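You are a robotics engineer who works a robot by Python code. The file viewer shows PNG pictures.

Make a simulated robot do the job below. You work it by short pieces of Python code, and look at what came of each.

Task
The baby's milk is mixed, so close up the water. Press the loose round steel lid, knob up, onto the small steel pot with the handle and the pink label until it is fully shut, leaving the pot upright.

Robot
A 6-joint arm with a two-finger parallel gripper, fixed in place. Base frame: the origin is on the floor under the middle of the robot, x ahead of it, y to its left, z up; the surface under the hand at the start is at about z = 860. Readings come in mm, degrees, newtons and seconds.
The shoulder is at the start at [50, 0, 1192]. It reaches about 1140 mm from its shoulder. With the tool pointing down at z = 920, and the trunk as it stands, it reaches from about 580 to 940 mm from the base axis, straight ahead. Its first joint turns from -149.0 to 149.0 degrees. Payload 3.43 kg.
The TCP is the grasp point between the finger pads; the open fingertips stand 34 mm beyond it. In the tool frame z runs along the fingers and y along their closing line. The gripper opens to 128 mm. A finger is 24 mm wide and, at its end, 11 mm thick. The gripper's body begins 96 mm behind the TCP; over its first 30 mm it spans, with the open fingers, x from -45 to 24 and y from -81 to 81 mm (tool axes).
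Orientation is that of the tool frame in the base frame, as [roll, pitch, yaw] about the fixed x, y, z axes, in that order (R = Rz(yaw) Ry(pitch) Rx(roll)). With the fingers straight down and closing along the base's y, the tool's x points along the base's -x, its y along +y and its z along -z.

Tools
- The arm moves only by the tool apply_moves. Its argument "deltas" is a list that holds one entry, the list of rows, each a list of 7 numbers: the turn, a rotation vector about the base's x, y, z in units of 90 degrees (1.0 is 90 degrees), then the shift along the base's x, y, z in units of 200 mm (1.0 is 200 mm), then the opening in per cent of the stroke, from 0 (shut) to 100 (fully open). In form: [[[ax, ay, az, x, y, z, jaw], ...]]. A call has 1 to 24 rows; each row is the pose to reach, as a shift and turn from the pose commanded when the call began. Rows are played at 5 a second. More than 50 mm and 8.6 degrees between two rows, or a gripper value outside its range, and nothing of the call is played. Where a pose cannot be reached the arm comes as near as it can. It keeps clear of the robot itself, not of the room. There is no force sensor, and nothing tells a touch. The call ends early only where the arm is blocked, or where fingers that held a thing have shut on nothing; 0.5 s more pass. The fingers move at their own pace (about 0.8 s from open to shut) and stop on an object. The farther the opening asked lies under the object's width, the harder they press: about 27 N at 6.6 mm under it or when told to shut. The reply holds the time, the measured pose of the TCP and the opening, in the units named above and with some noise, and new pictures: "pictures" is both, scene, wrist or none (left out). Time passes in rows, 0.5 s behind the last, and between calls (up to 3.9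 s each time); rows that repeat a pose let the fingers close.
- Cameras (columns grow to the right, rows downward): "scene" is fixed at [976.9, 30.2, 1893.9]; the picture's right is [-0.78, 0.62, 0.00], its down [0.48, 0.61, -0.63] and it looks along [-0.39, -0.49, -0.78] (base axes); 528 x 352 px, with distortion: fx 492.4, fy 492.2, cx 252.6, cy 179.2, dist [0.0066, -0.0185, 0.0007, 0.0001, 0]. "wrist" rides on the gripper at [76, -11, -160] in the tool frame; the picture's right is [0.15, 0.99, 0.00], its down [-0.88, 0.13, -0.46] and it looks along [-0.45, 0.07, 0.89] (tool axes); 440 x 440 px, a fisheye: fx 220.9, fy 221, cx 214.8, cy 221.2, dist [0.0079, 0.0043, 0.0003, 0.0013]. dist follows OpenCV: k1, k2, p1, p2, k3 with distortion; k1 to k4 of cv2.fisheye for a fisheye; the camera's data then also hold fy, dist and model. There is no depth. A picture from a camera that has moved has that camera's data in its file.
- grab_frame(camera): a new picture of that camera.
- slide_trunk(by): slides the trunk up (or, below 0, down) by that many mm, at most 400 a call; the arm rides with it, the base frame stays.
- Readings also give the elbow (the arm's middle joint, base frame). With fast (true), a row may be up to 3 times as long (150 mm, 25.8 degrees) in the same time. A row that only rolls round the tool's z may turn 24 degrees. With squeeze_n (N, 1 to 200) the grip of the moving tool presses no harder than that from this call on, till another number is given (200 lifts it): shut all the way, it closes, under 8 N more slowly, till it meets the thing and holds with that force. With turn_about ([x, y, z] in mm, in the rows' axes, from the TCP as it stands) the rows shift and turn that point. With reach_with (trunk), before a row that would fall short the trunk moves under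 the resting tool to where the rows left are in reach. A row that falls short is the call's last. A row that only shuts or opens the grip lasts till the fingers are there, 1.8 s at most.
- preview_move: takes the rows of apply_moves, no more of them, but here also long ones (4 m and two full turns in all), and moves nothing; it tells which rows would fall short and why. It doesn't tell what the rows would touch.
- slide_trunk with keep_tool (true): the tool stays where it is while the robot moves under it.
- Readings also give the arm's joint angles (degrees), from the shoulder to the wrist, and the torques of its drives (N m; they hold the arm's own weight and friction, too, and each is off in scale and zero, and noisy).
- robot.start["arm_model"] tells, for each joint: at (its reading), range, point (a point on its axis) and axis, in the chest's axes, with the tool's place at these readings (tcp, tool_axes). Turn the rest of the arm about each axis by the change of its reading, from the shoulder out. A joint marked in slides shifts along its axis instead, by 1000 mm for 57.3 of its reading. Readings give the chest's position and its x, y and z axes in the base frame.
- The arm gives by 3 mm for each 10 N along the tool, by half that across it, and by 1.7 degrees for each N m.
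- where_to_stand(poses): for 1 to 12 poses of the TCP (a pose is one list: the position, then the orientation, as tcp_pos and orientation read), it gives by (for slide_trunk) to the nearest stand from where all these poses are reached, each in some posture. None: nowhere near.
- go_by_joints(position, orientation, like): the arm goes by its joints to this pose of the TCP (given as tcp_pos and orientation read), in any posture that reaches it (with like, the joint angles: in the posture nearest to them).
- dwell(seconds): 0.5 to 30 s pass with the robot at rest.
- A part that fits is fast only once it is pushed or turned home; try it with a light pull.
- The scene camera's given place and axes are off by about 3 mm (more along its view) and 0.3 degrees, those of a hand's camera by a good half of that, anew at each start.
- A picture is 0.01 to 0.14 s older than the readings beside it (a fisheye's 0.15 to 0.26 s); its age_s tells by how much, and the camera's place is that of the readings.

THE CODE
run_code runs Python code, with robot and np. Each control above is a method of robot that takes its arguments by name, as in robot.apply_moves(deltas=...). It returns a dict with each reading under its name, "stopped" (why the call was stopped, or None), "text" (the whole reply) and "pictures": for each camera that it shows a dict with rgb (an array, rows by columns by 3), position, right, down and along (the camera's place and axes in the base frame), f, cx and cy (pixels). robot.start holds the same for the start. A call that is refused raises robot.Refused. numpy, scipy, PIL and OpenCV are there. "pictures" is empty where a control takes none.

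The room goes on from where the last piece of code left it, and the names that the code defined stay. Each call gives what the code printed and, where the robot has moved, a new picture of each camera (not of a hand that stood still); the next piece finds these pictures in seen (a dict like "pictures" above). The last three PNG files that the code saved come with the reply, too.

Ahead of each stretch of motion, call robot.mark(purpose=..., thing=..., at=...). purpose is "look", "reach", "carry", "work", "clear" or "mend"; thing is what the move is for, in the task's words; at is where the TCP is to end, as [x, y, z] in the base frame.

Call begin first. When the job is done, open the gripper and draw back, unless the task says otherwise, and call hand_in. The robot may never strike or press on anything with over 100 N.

Request:
begin()

```text
The code runs in /workdir/runs/start0.
time: 0.0
tcp_pos: [474.7, -669.3, 1152.9]
orientation: [179.9, 0.0, -180.0]
gripper_width: 127.7
joint angles: [57.6, 104.5, 0.0, 17.2, 0.0, -104.5, -57.6]
joint torques: [0.4, 21.57, -1.57, 6.48, -0.05, 0.02, -0.14]
elbow: [423.9, -587.3, 1373.9]
trunk travel left (down, up): [-667.0, 43.0]
chest position: [-0.3, -0.6, 1191.7]
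chest axes: [[1.0, 0.0002, 0.0001], [-0.0002, 1.0, 0.0], [-0.0001, 0.0, 1.0]]
at 0 s; pictures: scene, wrist
```

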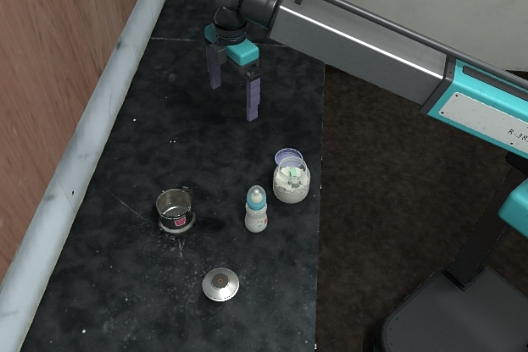

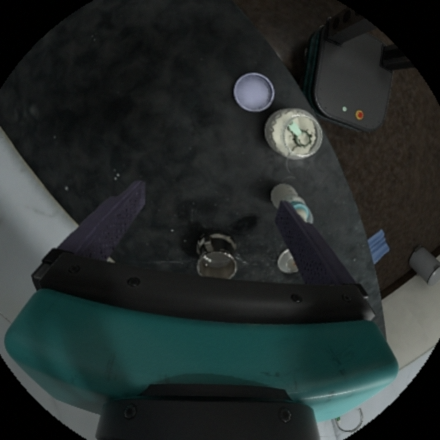

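```python
from PIL import Image
import cv2
s=robot.start
print({k:v for k,v in s.items() if k not in('pictures','text')})
for k,p in s['pictures'].items():
    print(k,{a:b for a,b in p.items() if a!='rgb'})
sc=s['pictures']['scene']['rgb']
Image.fromarray(sc[130:320,130:330]).resize((1200,1140),Image.BICUBIC).save('a.png')
w=s['pictures']['wrist']['rgb']
Image.fromarray(w[170:300,170:330]).resize((1280,1040),Image.BICUBIC).save('b.png')
```

```text
{'stopped': None, 'time': 0.0, 'tcp_pos': [474.7, -669.3, 1152.9], 'orientation': [179.9, 0.0, -180.0], 'gripper_width': 127.7, 'joint angles': [57.6, 104.5, 0.0, 17.2, 0.0, -104.5, -57.6], 'joint torques': [0.4, 21.57, -1.57, 6.48, -0.05, 0.02, -0.14], 'elbow': [423.9, -587.3, 1373.9], 'trunk travel left (down, up)': [-667.0, 43.0], 'chest position': [-0.3, -0.6, 1191.7], 'chest axes': [[1.0, 0.0002, 0.0001], [-0.0002, 1.0, 0.0], [-0.0001, 0.0, 1.0]], 'arm_model': {'at': [57.58, 104.53, 0.0, 17.2, 0.0, -104.53, -57.59], 'range': [[-147.0, 147.0], [38.0, 138.0], [0.0, 0.0], [0.0, 22.0], [-164.0, 164.0], [-115.0, 115.0], [-172.0, 172.0]], 'point': [[50.1, 0.0, -129.9], [50.2, 0.0, 0.1], [257.7, -326.8, 100.5], [423.9, -588.5, 180.8], [423.9, -588.5, 180.8], [475.8, -670.2, 205.9], [475.8, -670.2, 140.9]], 'axis': [[-0.0001, 0.0, -1.0], [-0.8441, -0.5361, 0.0001], [0.0, 0.0, 0.0], [0.519, -0.8171, 0.2509], [0.519, -0.8171, 0.2509], [-0.8441, -0.5361, 0.0002], [-0.0002, 0.0, -1.0]], 'slides': [False, False, False, True, False, False, False], 'tcp': [475.8, -670.2, -40.1], 'tool_axes': [[-1.0, -0.0001, 0.0002], [-0.0001, 1.0, 0.0], [-0.0002, 0.0, -1.0]]}}
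scene {'position': array([ 976.9,   30.2, 1893.9]), 'right': array([-0.7844,  0.6203,  0.    ]), 'down': array([ 0.4822,  0.6097, -0.6291]), 'along': array([-0.3902, -0.4934, -0.7774]), 'f': 492.4, 'cx': 252.6, 'cy': 179.2, 'fy': 492.2, 'dist': array([ 0.0066, -0.0185,  0.0007,  0.0001,  0.    ]), 'model': 'radial', 'age_s': 0.029}
wrist {'position': array([ 399.5, -681.9, 1311.2]), 'right': array([-0.1466,  0.9892, -0.    ]), 'down': array([0.8806, 0.1305, 0.4556]), 'along': array([ 0.4506,  0.0668, -0.8902]), 'f': 220.9, 'cx': 214.8, 'cy': 221.2, 'fy': 221.0, 'dist': array([0.0079, 0.0043, 0.0003, 0.0013]), 'model': 'fisheye', 'age_s': 0.241}
at 0 s; pictures: a.png, b.png
```

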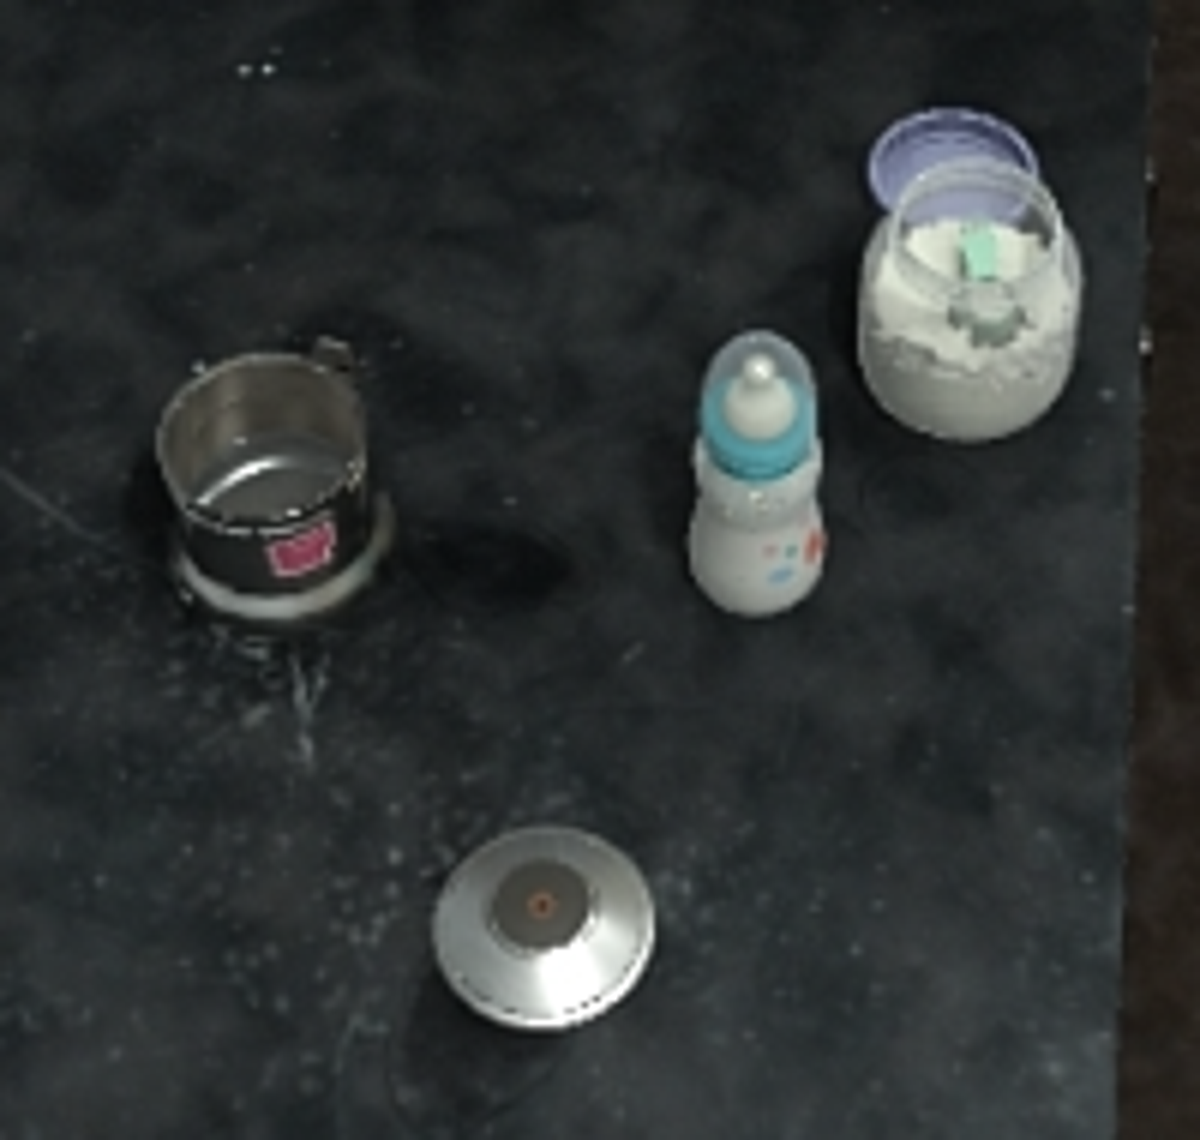

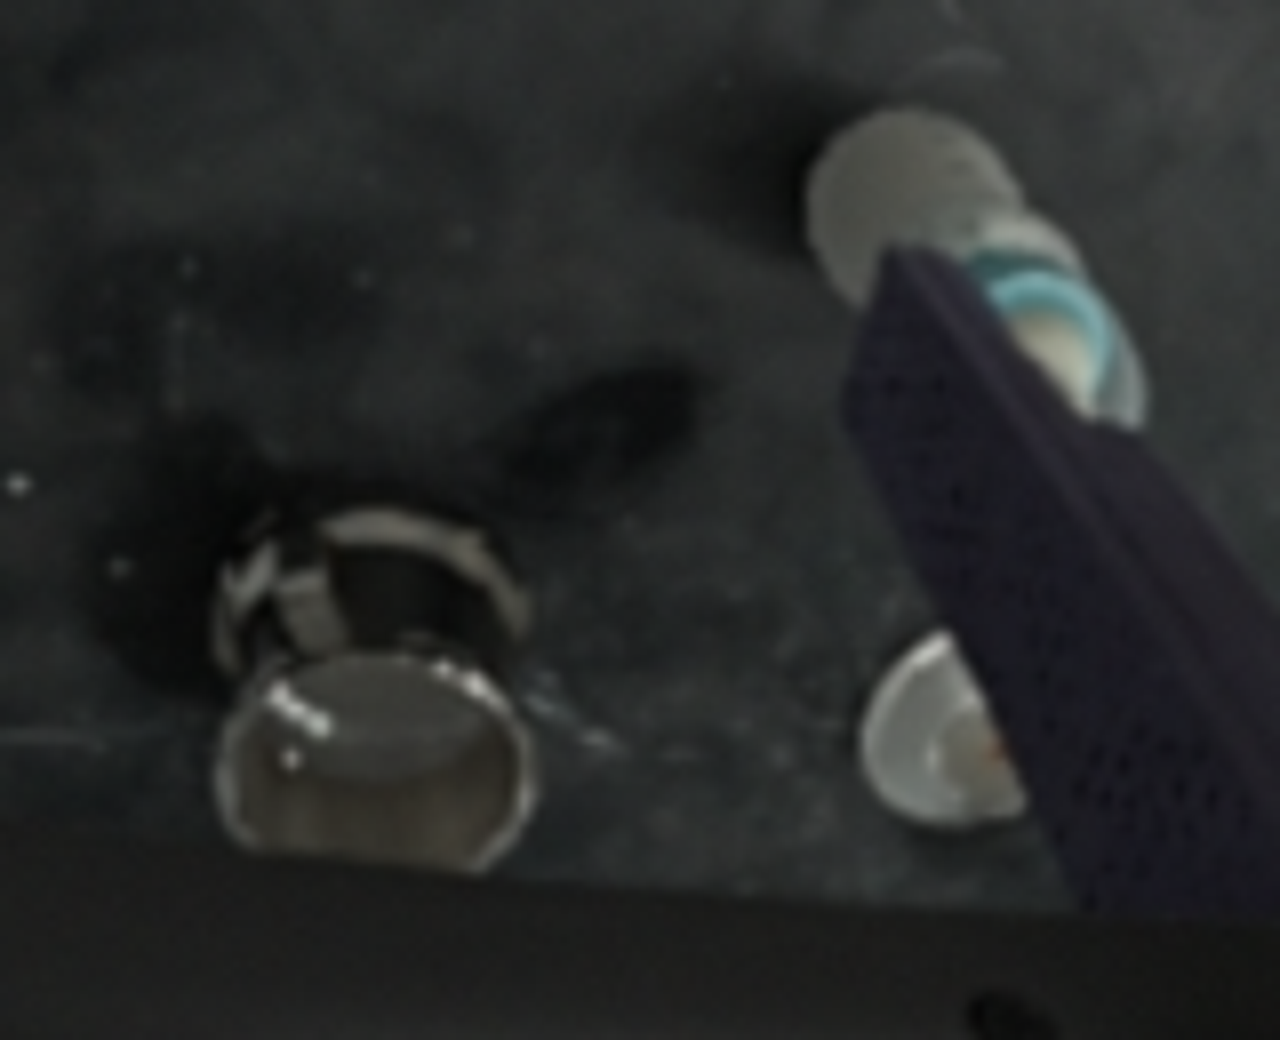

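```python
from scipy.spatial.transform import Rotation as Rot
from scipy.optimize import least_squares
def KK(p): return np.array([[p['f'],0,p['cx']],[0,p['fy'],p['cy']],[0,0,1.]])
def RR(p):
    R=np.array([p['right'],p['down'],p['along']],float)
    u,_,v=np.linalg.svd(R); return u@v
def ray(p,uv):
    uv=np.array(uv,float).reshape(-1,1,2)
    if p['model']=='fisheye': n=cv2.fisheye.undistortPoints(uv,KK(p),np.array(p['dist'],float))
    else: n=cv2.undistortPoints(uv,KK(p),np.array(p['dist'],float))
    n=n.reshape(-1,2); d=np.c_[n,np.ones(len(n))]@RR(p)
    return d/np.linalg.norm(d,axis=1)[:,None]
def proj(p,X):
    X=np.array(X,float).reshape(-1,3); c=(X-p['position'])@RR(p).T
    if p['model']=='fisheye': u,_=cv2.fisheye.projectPoints(c.reshape(-1,1,3),np.zeros(3),np.zeros(3),KK(p),np.array(p['dist'],float))
    else: u,_=cv2.projectPoints(c.reshape(-1,1,3),np.zeros(3),np.zeros(3),KK(p),np.array(p['dist'],float))
    return u.reshape(-1,2)
def onz(p,uv,z):
    d=ray(p,uv); t=(z-p['position'][2])/d[:,2]; return p['position']+d*t[:,None]
def tri(obs):
    A=np.zeros((3,3));b=np.zeros(3)
    for p,uv in obs:
        d=ray(p,uv)[0]; M=np.eye(3)-np.outer(d,d); A+=M; b+=M@p['position']
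    X=np.linalg.solve(A,b)
    return X,[ (proj(p,X)[0]-uv).round(1) for p,uv in obs]
def avg(cam,n=8):
    fr=[robot.grab_frame(camera=cam)['pictures'][cam] for _ in range(n)]
    p=dict(fr[-1]); p['rgb']=np.mean([f['rgb'] for f in fr],0)
    for k in('position','right','down','along'): p[k]=np.mean([f[k] for f in fr],0)
    return p
def crop(p,box,sc,name,curves=(),gamma=1.0):
    x0,y0,x1,y1=box
    im=np.clip(255*(np.array(p['rgb'][y0:y1,x0:x1],float)/255)**gamma,0,255).astype(np.uint8)
    im=cv2.resize(im,None,fx=sc,fy=sc,interpolation=cv2.INTER_CUBIC)
    for c,col in curves:
        q=(proj(p,c)-[x0,y0]+.5)*sc-.5
        for a in q: cv2.circle(im,(int(round(a[0])),int(round(a[1]))),1,col,-1)
    if name: Image.fromarray(im).save(name)
    return im
def circ(c,r,n=60):
    t=np.linspace(0,2*np.pi,n,endpoint=False); return np.c_[c[0]+r*np.cos(t),c[1]+r*np.sin(t),np.full(n,c[2])]
def unc(uv,box,sc): return (np.array(uv,float)+.5)/sc-.5+box[:2]
S0=avg('scene');W0=avg('wrist')
print(W0['position'])
bs=(130,130);bw=(170,170)
print('pot rim',tri([(S0,unc((262,441),bs,6)),(W0,unc((375,772),bw,8))]))
print('knob',tri([(S0,unc((541,904),bs,6)),(W0,unc((1003,747),bw,8))]))
print('speck',tri([(S0,unc((268,68),bs,6)),(W0,(118.5,175.5))]))
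print('speck',tri([(S0,unc((305,745),bs,6)),(W0,unc((600,738),bw,8))]))
crop(S0,(145,175,210,245),16,'a.png',gamma=.6)
crop(S0,(190,255,250,315),16,'b.png',gamma=.8)
crop(W0,(185,220,250,290),16,'c.png',gamma=.6)
```

```text
[ 399.5 -681.9 1311.2]
pot rim (array([ 693.10350404, -634.96169997,  940.59290436]), [array([0.1, 0. ]), array([-0.1,  0. ])])
knob (array([ 708.59008769, -427.38859147,  879.49751044]), [array([0.5, 0.1]), array([-0.4,  0.3])])
speck (array([ 546.61113497, -877.74662622,  859.38178636]), [array([0.1, 0.1]), array([-0.1,  0.1])])
speck (array([ 736.09099744, -554.21896976,  856.56029872]), [array([0.2, 0.1]), array([-0.2,  0.1])])
at 0 s; pictures: a.png, b.png, c.png
```

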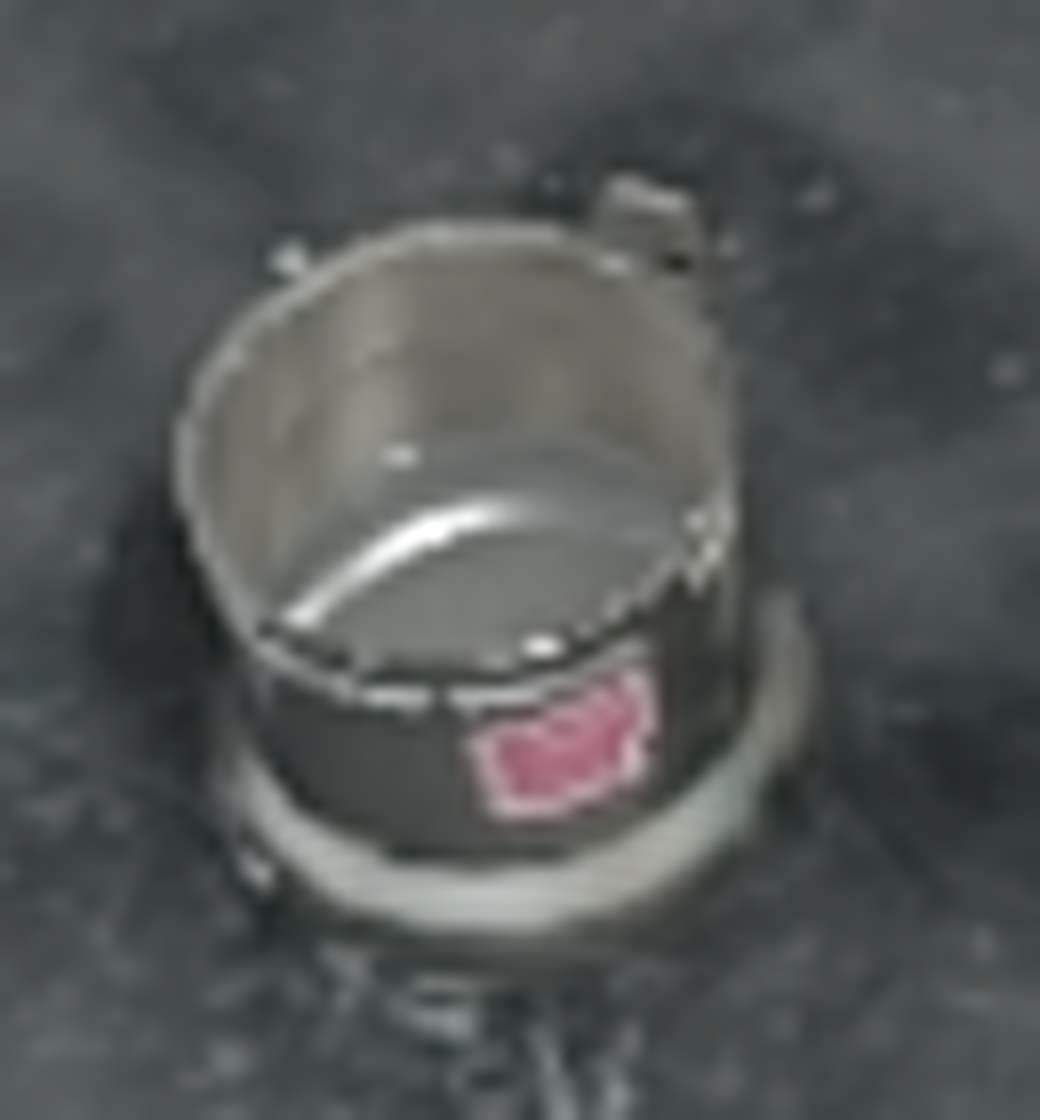

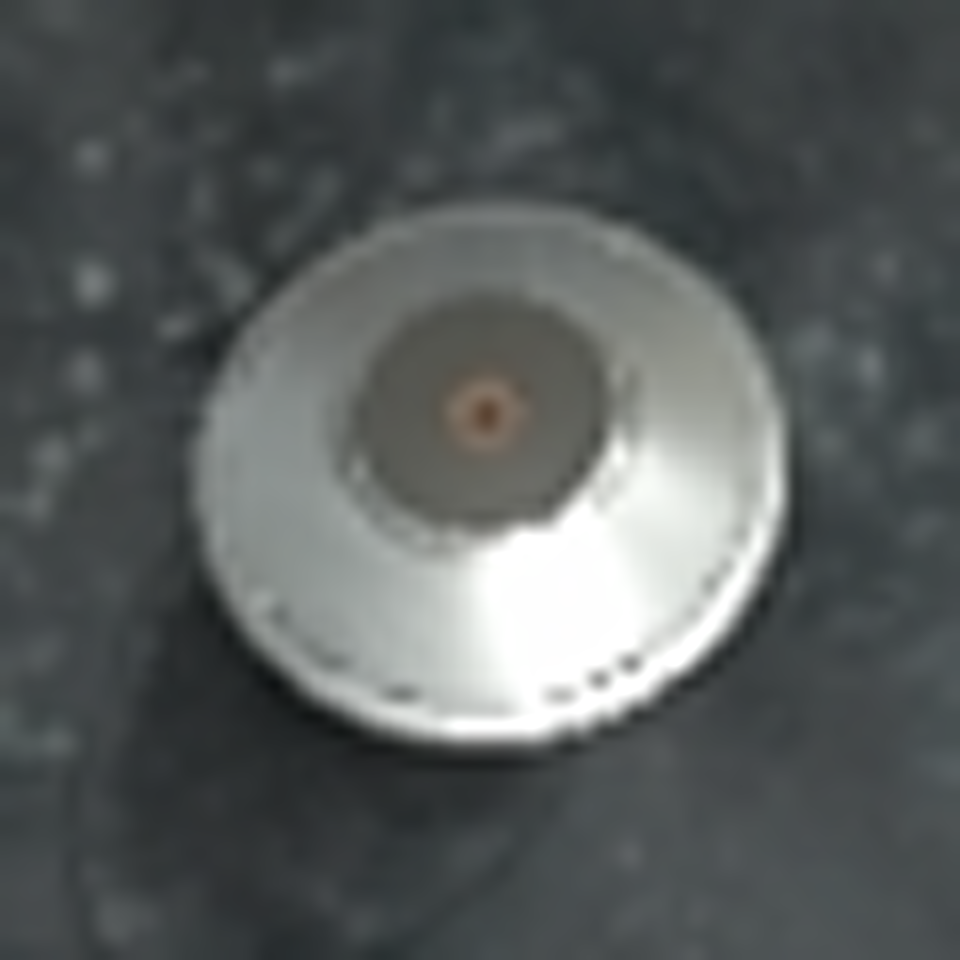

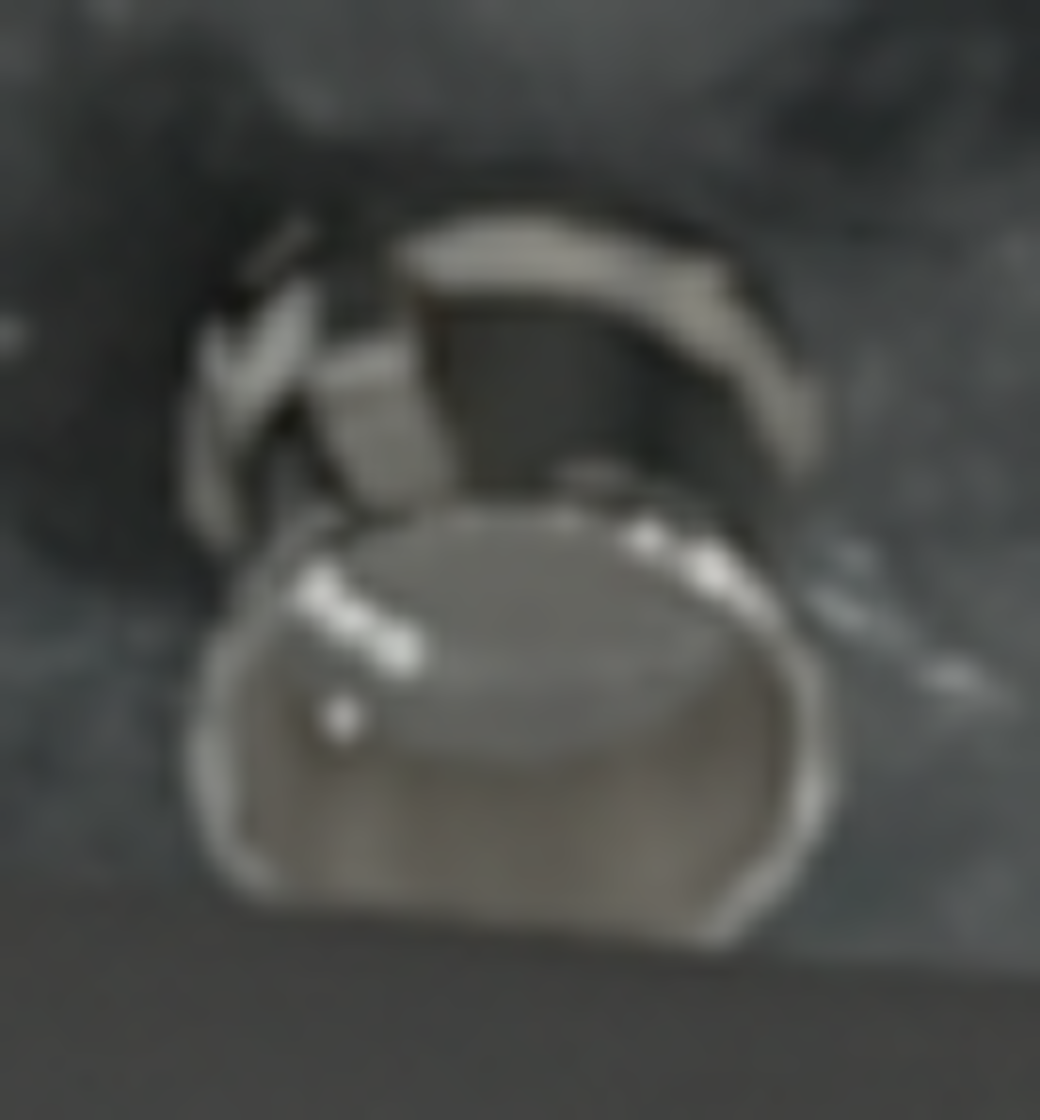

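```python
print('bottle base',onz(S0,unc((757,560),bs,6),860),'jar',onz(S0,unc((968,350),bs,6),860))
print('bottle top',onz(S0,unc((760,360),bs,6),990))
poses=[[709,-427,905,180,0,180],[709,-427,1020,180,0,180],[693,-635,1030,180,0,180],[693,-635,970,180,0,180],[693,-635,1100,180,0,180]]
print(robot.where_to_stand(poses=poses)['text'])
P0=np.array([475.,-670,1152.5])
rows=[[0,0,0,*((np.array(p[:3])-P0)/200),60] for p in poses]
print(robot.preview_move(deltas=[rows])['text'])
```

```text
bottle base [[ 539.61960846 -509.95577711  860.        ]] jar [[ 396.41857445 -539.34692408  860.        ]]
bottle top [[ 535.77307586 -513.94995159  990.        ]]
by: None
would fall short: row 3, 4, 5 (row 3: joint 3 at its end (1 is at the shoulder); short by 20.0 mm and 0.0 degrees; no clear posture reaches the last pose from here; it does with the tool turned by [-30.0, 0.0, 0.0] degrees about the base axes; with reach_with the robot looks for a place from which the rows are in reach)
at 0 s; pictures: scene, wrist
```

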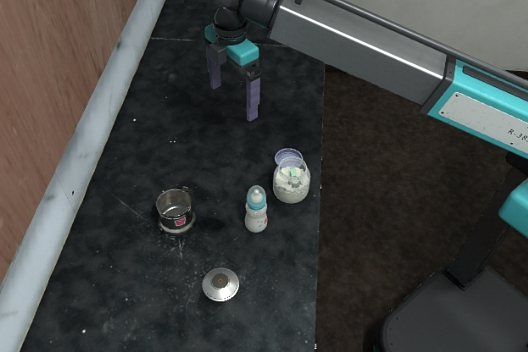

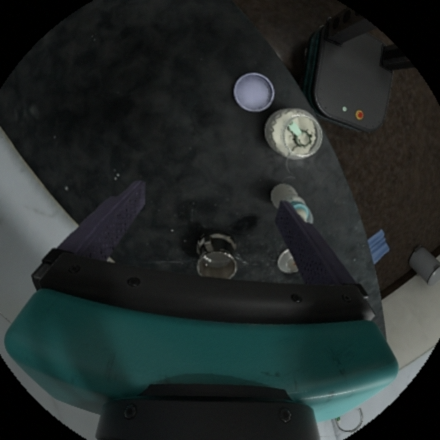

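```python
from scipy.spatial.transform import Slerp
R0=Rot.from_euler('xyz',[180,0,180],degrees=True)
def ori(yaw,tilt): return Rot.from_euler('z',yaw,degrees=True)*Rot.from_euler('y',-tilt,degrees=True)*R0
RG=ori(-45,10); print(RG.as_matrix().round(3), RG.as_euler('xyz',degrees=True))
Pc=P0.copy(); Rc=R0; Jc=100
def mkrows(path):
    return [[*((R*Rc.inv()).as_rotvec()/(np.pi/2)),*((np.array(P)-Pc)/200),float(j)] for P,R,j in path]
def go(path,**kw):
    global Pc,Rc,Jc,last
    last=robot.apply_moves(deltas=[[list(map(float,r)) for r in mkrows(path)]],**kw)
    Pc,Rc,Jc=np.array(path[-1][0],float),path[-1][1],path[-1][2]
    print('cmd',Pc.round(1)); print(last['text']); return last
pp=[([610,-525,1095],RG,60),([705,-423,990],RG,60),([705,-423,905],RG,60),([705,-423,1000],RG,60),([689,-631,1030],RG,60),([695,-637,1030],RG,60),([695,-637,960],RG,60),([675,-617,1110],RG,60)]
print(robot.preview_move(deltas=[mkrows(pp)])['text'])
```

```text
[[-0.696  0.707  0.123]
 [ 0.696  0.707 -0.123]
 [-0.174  0.    -0.985]] [180.  10. 135.]
every row is in reach
at 0 s; pictures: scene, wrist
```

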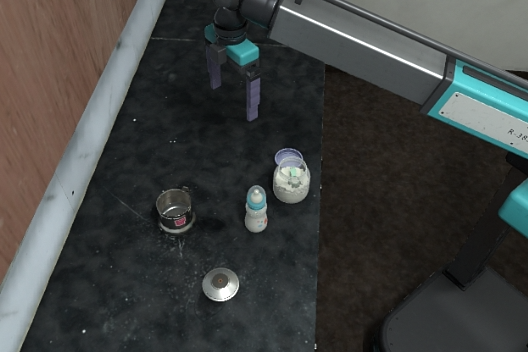

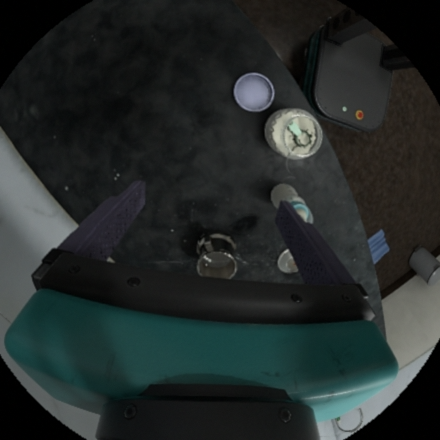

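```python
def ss(n): 
    t=np.arange(1,n+1)/n; return t*t*(3-2*t)
def bez(pts,s):
    pts=[np.array(p,float) for p in pts]
    while len(pts)>1: pts=[a*(1-s)+b*s for a,b in zip(pts[:-1],pts[1:])]
    return pts[0]
def path(ctrl,R,j,n):
    sl=Slerp([0,1],Rot.concatenate([Rc,R]))
    return [(bez([Pc]+list(ctrl),s),sl(s),Jc+(j-Jc)*s) for s in ss(n)]
robot.mark(purpose='reach',thing='round steel lid',at=[704,-422,908])
r=go(path([[550,-602,1145],[620,-532,1085]],RG,85,10))
W1=avg('wrist');S1=avg('scene')
print(proj(W1,[[693,-635,941],[709,-427,880]]))
def around(p,X,h):
    u=proj(p,X)[0].round().astype(int); return (u[0]-h,u[1]-h,u[0]+h,u[1]+h)
b1=around(W1,[693,-635,925],45);b2=around(W1,[709,-427,875],35);print(b1,b2)
crop(W1,b1,12,'a.png',gamma=.7);crop(W1,b2,14,'b.png',gamma=.8)
```

```text
cmd [ 620. -532. 1085.]
time: 2.5
tcp_pos: [621.0, -530.9, 1084.7]
orientation: [-179.7, 9.8, 135.2]
gripper_width: 109.1
joint angles: [42.8, 100.3, 0.0, 13.2, -0.6, -90.5, 2.1]
joint torques: [0.68, 21.27, -0.99, 4.2, 0.11, 0.14, -0.26]
elbow: [518.1, -435.7, 1308.3]
joints allow a turn about the tool's z of: [170.0, -170.0]
trunk travel left (down, up): [-667.0, 43.0]
chest position: [-0.3, -0.7, 1191.7]
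chest axes: [[1.0, 0.0002, 0.0001], [-0.0002, 1.0, 0.0001], [-0.0001, -0.0001, 1.0]]
[[193.91060499 223.51482621]
 [299.87551993 150.45469198]]
(np.int64(150), np.int64(173), np.int64(240), np.int64(263)) (np.int64(264), np.int64(115), np.int64(334), np.int64(185))
at 3 s; pictures: scene, wrist, a.png, b.png
```

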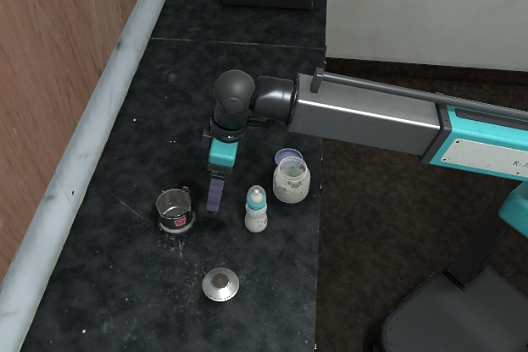

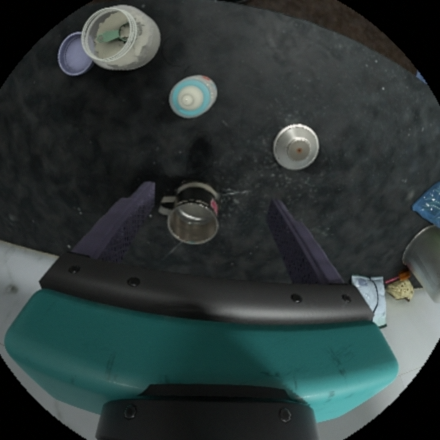

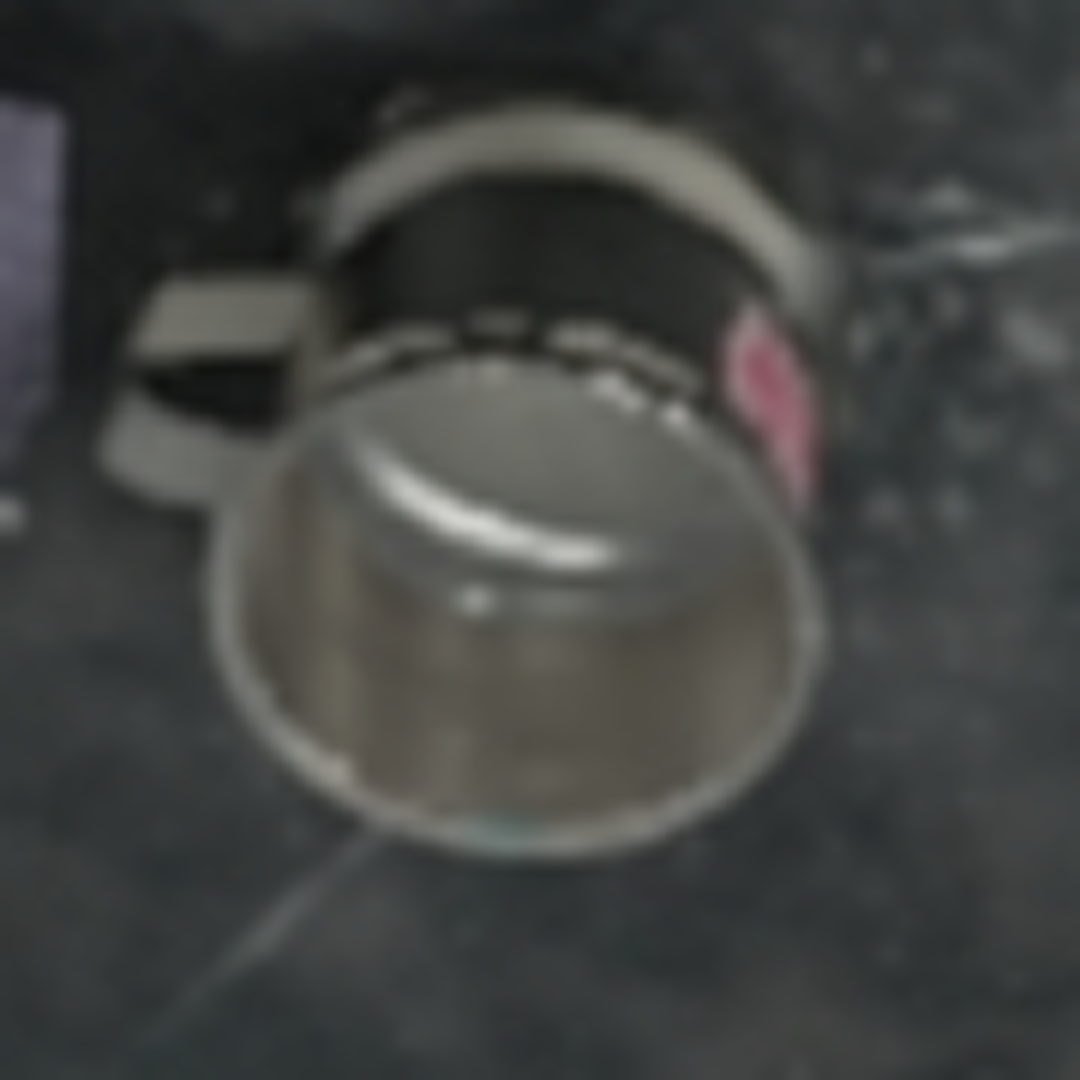

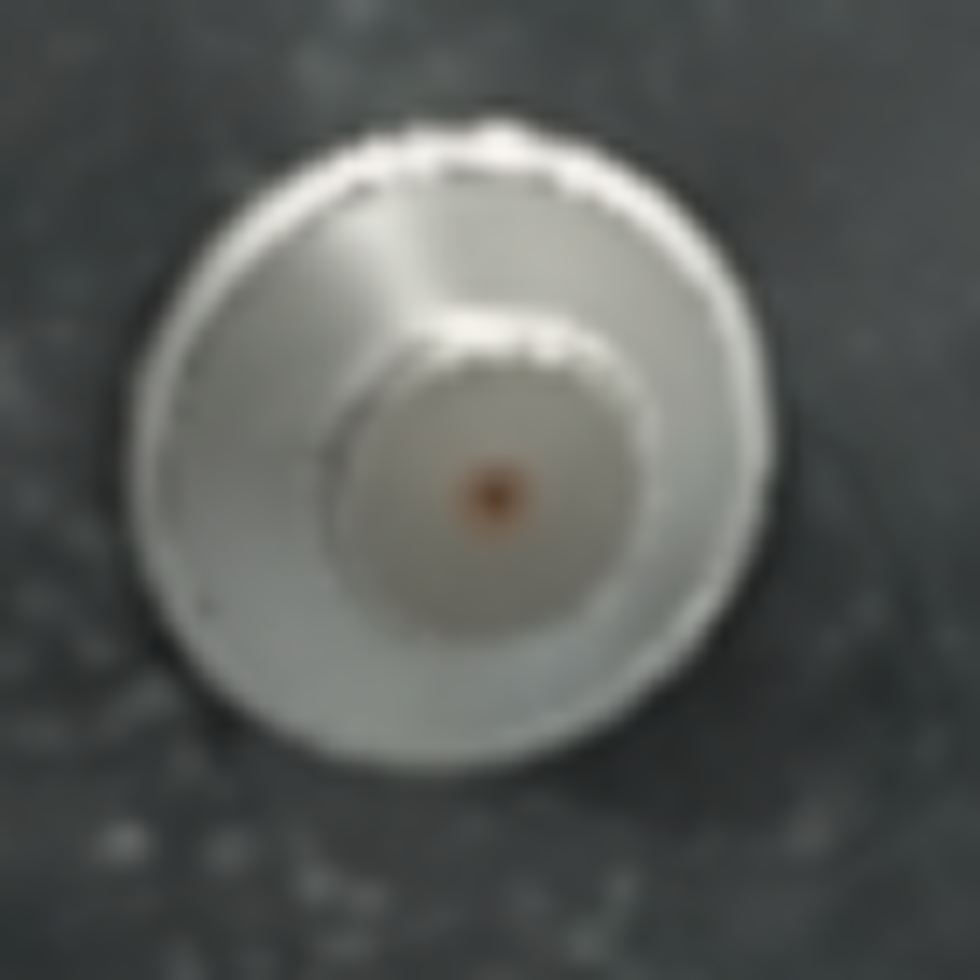

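```python
from scipy.ndimage import map_coordinates
kS=unc((486,414),(190,255),16); k1=unc((494,497),b2,14)
print(tri([(S0,kS),(W1,k1)]))
print(tri([(S0,kS),(W1,k1),(W0,unc((1003,747),bw,8))]))
def fitc(obs,x0,fixz=None):
    def f(x):
        z=x[2] if fixz is None else fixz
        return np.concatenate([np.linalg.norm(onz(p,uv,z)[:,:2]-x[:2],axis=1)-x[3] for p,uv in obs])
    r=least_squares(f,x0,loss='soft_l1',f_scale=.7); return r.x.round(2),np.std(r.fun).round(2)
rimS=unc([(187,440),(215,380),(300,295),(430,235),(520,232),(615,263),(690,325),(728,430),(715,520),(625,607),(540,647),(420,668),(290,630),(215,560)],(145,175),16)
rim0=unc([(212,760),(230,650),(320,570),(480,515),(565,517),(645,535),(710,570),(795,660),(815,770),(790,860),(730,925),(240,865)],(185,220),16)
rim1=unc([(222,590),(240,490),(300,425),(400,380),(490,367),(610,385),(675,412),(770,500),(810,630),(775,730),(680,810),(560,840),(430,825),(320,770),(250,680)],b1,12)
print('rim all',fitc([(S0,rimS),(W0,rim0),(W1,rim1)],[693,-635,941,40]))
print('rim w',fitc([(W0,rim0),(W1,rim1)],[693,-635,941,40]))
print('rim s1',fitc([(S0,rimS),(W1,rim1)],[693,-635,941,40]))
lidS=unc([(192,480),(230,360),(350,240),(500,200),(640,235),(750,335),(790,460),(745,595),(620,705),(490,745),(350,715),(235,620)],(190,255),16)
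lid1=unc([(128,470),(165,320),(270,195),(450,122),(600,148),(720,255),(775,430),(735,595),(620,705),(440,775),(280,735),(165,610)],b2,14)
print('lid',fitc([(S0,lidS),(W1,lid1)],[709,-427,870,40]))
knS=unc([(355,420),(390,330),(490,290),(580,325),(612,405),(575,490),(480,530),(390,500)],(190,255),16)
kn1=unc([(345,505),(385,410),(500,358),(600,385),(642,480),(600,585),(485,640),(385,605)],b2,14)
print('knob',fitc([(S0,knS),(W1,kn1)],[709,-427,880,20]))
```

```text
(array([ 708.70971971, -428.28633405,  877.62387922]), [array([0.2, 0.1]), array([-0.1,  0.2])])
(array([ 708.33754643, -427.5327772 ,  878.9212806 ]), [array([ 0.5, -0.1]), array([0.4, 0.1]), array([-0.5,  0.1])])
rim all (array([ 692.51, -634.86,  944.06,   40.42]), np.float64(1.21))
rim w (array([ 689.51, -634.36,  947.65,   40.15]), np.float64(0.8))
rim s1 (array([ 692.21, -637.24,  941.2 ,   40.69]), np.float64(0.85))
lid (array([ 708.97, -427.99,  862.7 ,   42.96]), np.float64(0.7))
knob (array([ 708.72, -428.67,  878.64,   18.72]), np.float64(0.56))
at 3 s; pictures: none, as the robot has not moved
```

```python
robot.mark(purpose='reach',thing='round steel lid',at=[704,-424,902])
r=go(path([[695,-435,1060],[703.5,-424.5,955]],RG,80,10))
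W2=avg('wrist');S2=avg('scene')
b3=around(W2,[709,-428,870],50);print(b3)
crop(W2,b3,11,'b.png',gamma=1)
```

```text
cmd [ 703.5 -424.5  955. ]
time: 4.9
tcp_pos: [703.8, -423.9, 957.3]
orientation: [179.9, 10.2, 135.0]
gripper_width: 102.6
joint angles: [32.3, 90.5, 0.0, 12.4, -2.2, -80.5, 12.9]
joint torques: [0.33, 19.29, -1.07, -0.24, 0.07, 0.35, -0.14]
elbow: [587.2, -342.1, 1197.8]
joints allow a turn about the tool's z of: [160.0, -180.0]
trunk travel left (down, up): [-667.0, 43.0]
chest position: [-0.2, -0.6, 1191.7]
chest axes: [[1.0, 0.0002, 0.0001], [-0.0002, 1.0, 0.0], [-0.0001, 0.0, 1.0]]
(np.int64(167), np.int64(127), np.int64(267), np.int64(227))
at 5 s; pictures: scene, wrist, b.png
```

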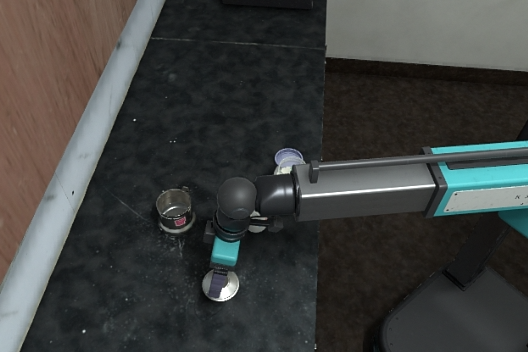

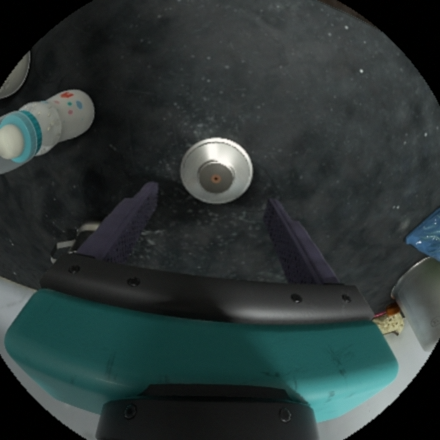

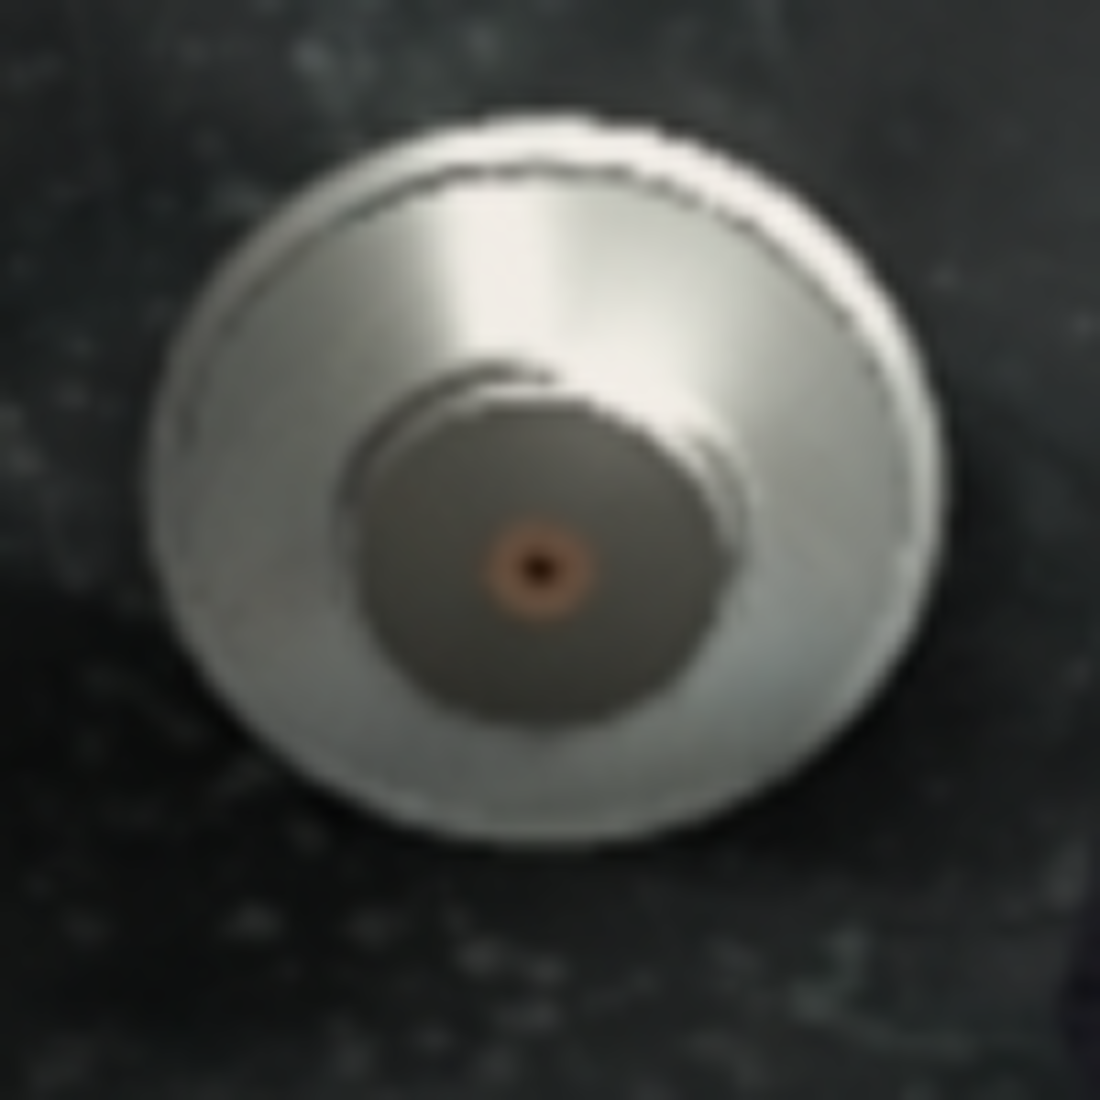

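```python
def stretch(p,box,sc,name,lo,hi,curves=()):
    q=dict(p); q['rgb']=np.clip((p['rgb']-lo)/(hi-lo),0,1)*255; return crop(q,box,sc,name,curves)
stretch(W2,b3,11,'a.png',10,90)
stretch(S0,(190,255,250,315),16,'b.png',10,90)
res=1.5
xs=np.arange(450,1000,res); ys=np.arange(-950,-150,res)
GX,GY=np.meshgrid(xs,ys)
def rect(p,z=859):
    X=np.c_[GX.ravel(),GY.ravel(),np.full(GX.size,z)]
    u=proj(p,X).astype(np.float32)
    return cv2.remap(p['rgb'].astype(np.float32),u[:,0].reshape(GX.shape),u[:,1].reshape(GX.shape),cv2.INTER_CUBIC)
V=[S0,W0,W1,W2]; RE=[rect(p) for p in V]
Image.fromarray(np.clip(np.hstack(RE)*2.2,0,255).astype(np.uint8)).save('c.png')
```

```text
at 5 s; pictures: a.png, b.png, c.png
```

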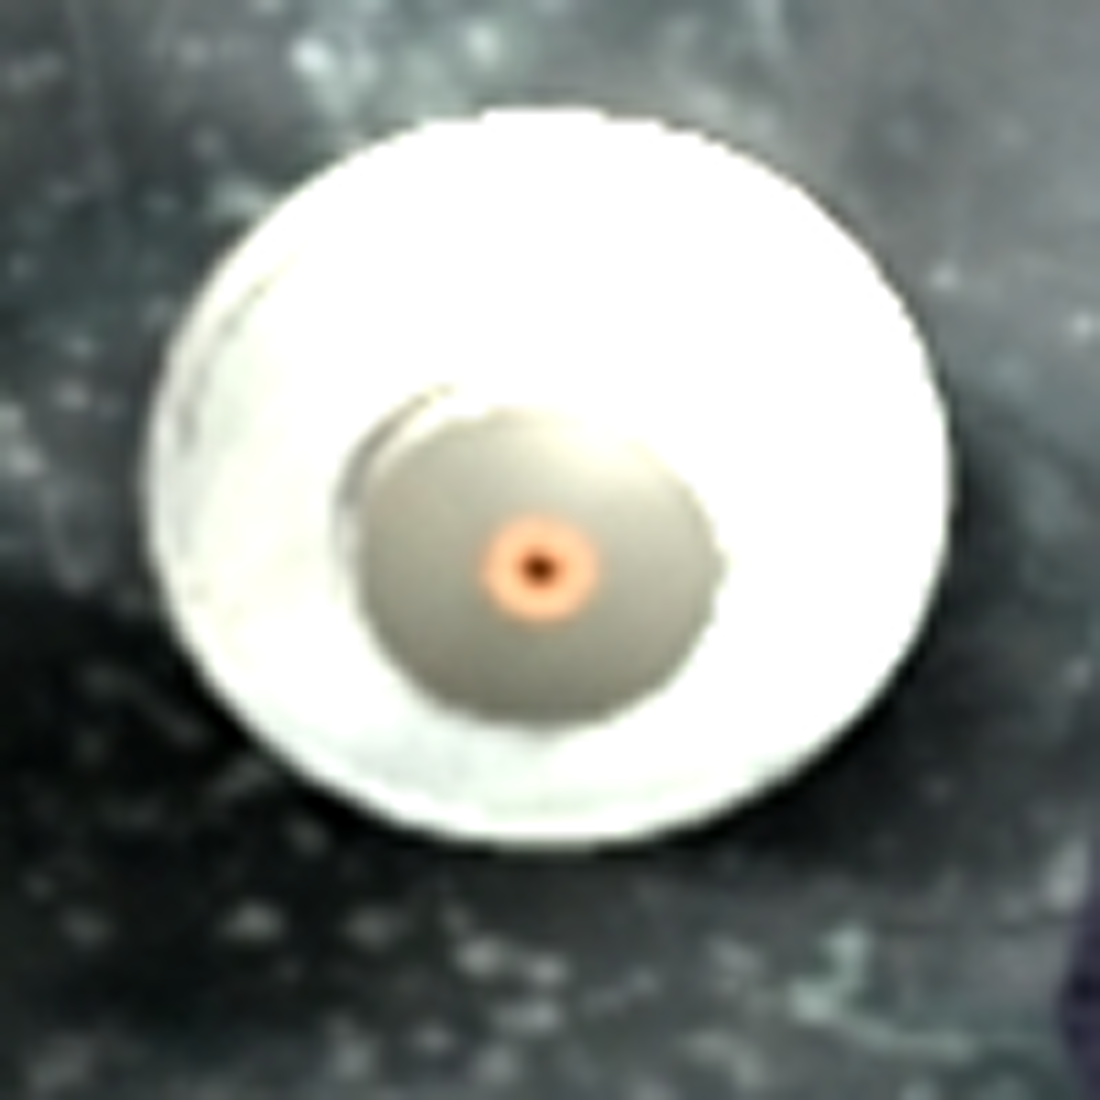

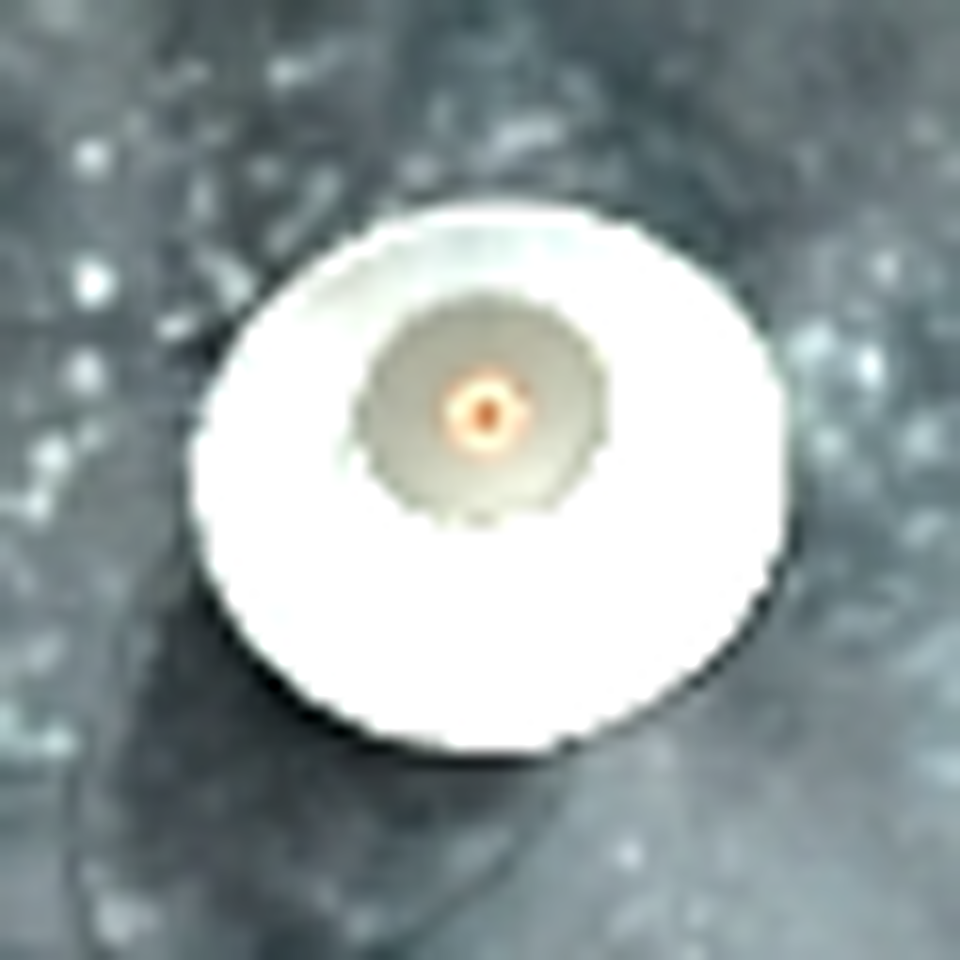

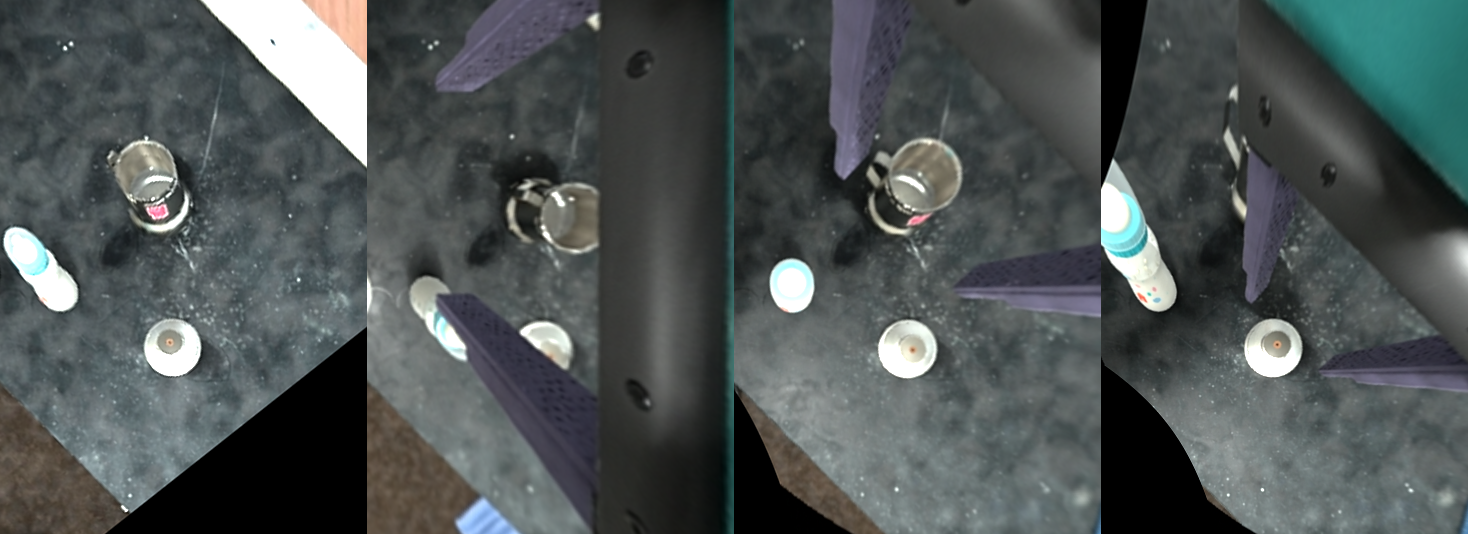

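```python
def hp(im):
    g=np.log(np.clip(im.mean(2),5,255)).astype(np.float32)
    return cv2.GaussianBlur(g,(0,0),1.2)-cv2.GaussianBlur(g,(0,0),6)
def matches(V,RE):
    H=[hp(r) for r in RE]; M=[]; h=14; s=5
    bad=[cv2.dilate(((r.mean(2)>115)|(r[...,2]-r[...,1]>9)).astype(np.uint8),np.ones((3,3))) for r in RE]
    for i in range(len(V)):
      for j in range(i+1,len(V)):
        for y in range(h+s,len(ys)-h-s,16):
          for x in range(h+s,len(xs)-h-s,16):
            X,Y=xs[x],ys[y]
            if np.hypot(X-693,Y+645)<115 or np.hypot(X-709,Y+428)<75 or np.hypot(X-520,Y+530)<90: continue
            if (X-Y)<850 or (X-Y)>1640: continue
            if j==1 or i==1:
                if np.hypot(X-755,Y+622)<85: continue
            if bad[i][y-h:y+h+1,x-h:x+h+1].mean()>.08 or bad[j][y-h:y+h+1,x-h:x+h+1].mean()>.08: continue
            c=cv2.matchTemplate(H[j][y-h-s:y+h+s+1,x-h-s:x+h+s+1],H[i][y-h:y+h+1,x-h:x+h+1],cv2.TM_CCOEFF_NORMED)
            _,m,_,(a,b)=cv2.minMaxLoc(c)
            if m<.8 or a in(0,2*s) or b in(0,2*s): continue
            dx=a-s+.5*(c[b,a-1]-c[b,a+1])/(c[b,a-1]-2*m+c[b,a+1]); dy=b-s+.5*(c[b-1,a]-c[b+1,a])/(c[b-1,a]-2*m+c[b+1,a])
            M.append((i,j,*proj(V[i],[X,Y,859])[0],*proj(V[j],[X+dx*res,Y+dy*res,859])[0]))
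    return np.array(M)
M=matches(V,RE)
def adj(p,d):
    q=dict(p); R=RR(p); q['position']=p['position']+d[:3]@R
    R2=Rot.from_rotvec(np.radians(d[3:6])).as_matrix()@R
    q['right'],q['down'],q['along']=R2; return q
def ba(V,M):
    n=len(V)
    def cams(x): return [adj(V[0],x[:6])]+[adj(p,x[6:12]+x[13+6*k:19+6*k]) for k,p in enumerate(V[1:])]
    def f(x):
        C=cams(x); out=[]
        for i in range(n):
            for j in range(i+1,n):
                m=M[(M[:,0]==i)&(M[:,1]==j)]
                if len(m): out.append(((onz(C[i],m[:,2:4],x[12])-onz(C[j],m[:,4:6],x[12]))[:,:2]/.6).ravel())
        out+= [x[:6]/[2,2,4,.25,.25,.25],x[6:12]/[1.2,1.2,2,.15,.15,.15],x[13:]/np.tile([.3,.3,.3,.06,.06,.06],n-1)]
        return np.concatenate(out)
    x0=np.zeros(13+6*(n-1));x0[12]=859
    r=least_squares(f,x0,loss='soft_l1')
    sd=np.sqrt(np.diag(np.linalg.inv(r.jac.T@r.jac)))
    print(len(M),np.std(f(x0)),np.std(r.fun),np.median(abs(r.fun)));print(r.x.round(2));print(sd[:13].round(2))
    return cams(r.x),r.x
print({(i,j):int(((M[:,0]==i)&(M[:,1]==j)).sum()) for i in range(4) for j in range(i+1,4)})
(cS,c0,c1,c2),xb=ba(V,M)
k2=unc((539,568),b3,11)
print(tri([(cS,kS),(c1,k1),(c2,k2)]))
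print('rim all',fitc([(cS,rimS),(c0,rim0),(c1,rim1)],[693,-635,941,40]))
lid2=unc([(145,490),(175,345),(300,190),(430,128),(550,113),(700,143),(830,230),(920,360),(948,490),(910,630),(790,770),(660,832),(540,847),(400,822),(270,750),(180,625)],b3,11)
print('lid',fitc([(cS,lidS),(c1,lid1),(c2,lid2)],[709,-427,870,40]))
kn2=unc([(357,560),(400,460),(470,413),(540,403),(620,420),(690,475),(725,560),(690,660),(620,712),(540,728),(450,705),(385,645)],b3,11)
print('knob',fitc([(cS,knS),(c1,kn1),(c2,kn2)],[709,-427,880,20]))
```

```text
{(0, 1): 108, (0, 2): 184, (0, 3): 83, (1, 2): 90, (1, 3): 26, (2, 3): 140}
631 3.3816766683664916 0.6476597850748027 0.25453352539209106
[ 1.7100e+00  5.5000e-01  7.0000e-01 -8.0000e-02 -3.0000e-02 -3.0000e-02
  9.0000e-01 -8.0000e-02 -4.0000e-02  8.0000e-02 -1.6000e-01  1.0000e-02
  8.5875e+02  0.0000e+00 -1.0000e-02 -1.4000e-01 -1.0000e-01  5.0000e-02
  0.0000e+00  1.9000e-01 -9.5000e-01  1.9000e-01  3.0000e-02 -3.0000e-02
  4.0000e-02 -1.3000e-01  1.1500e+00 -3.0000e-02  5.0000e-02 -4.0000e-02
 -5.0000e-02]
[1.76 1.28 2.36 0.03 0.07 0.08 0.99 1.02 1.38 0.05 0.07 0.09 1.67]
(array([ 707.36892437, -426.5124066 ,  881.42626572]), [array([-0.,  0.]), array([0., 0.]), array([-0., -0.])])
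rim all (array([ 690.85, -632.79,  946.2 ,   40.29]), np.float64(0.56))
lid (array([ 707.61, -426.28,  866.51,   42.58]), np.float64(0.44))
knob (array([ 707.41, -426.63,  882.19,   18.39]), np.float64(0.42))
at 5 s; pictures: none, as the robot has not moved
```

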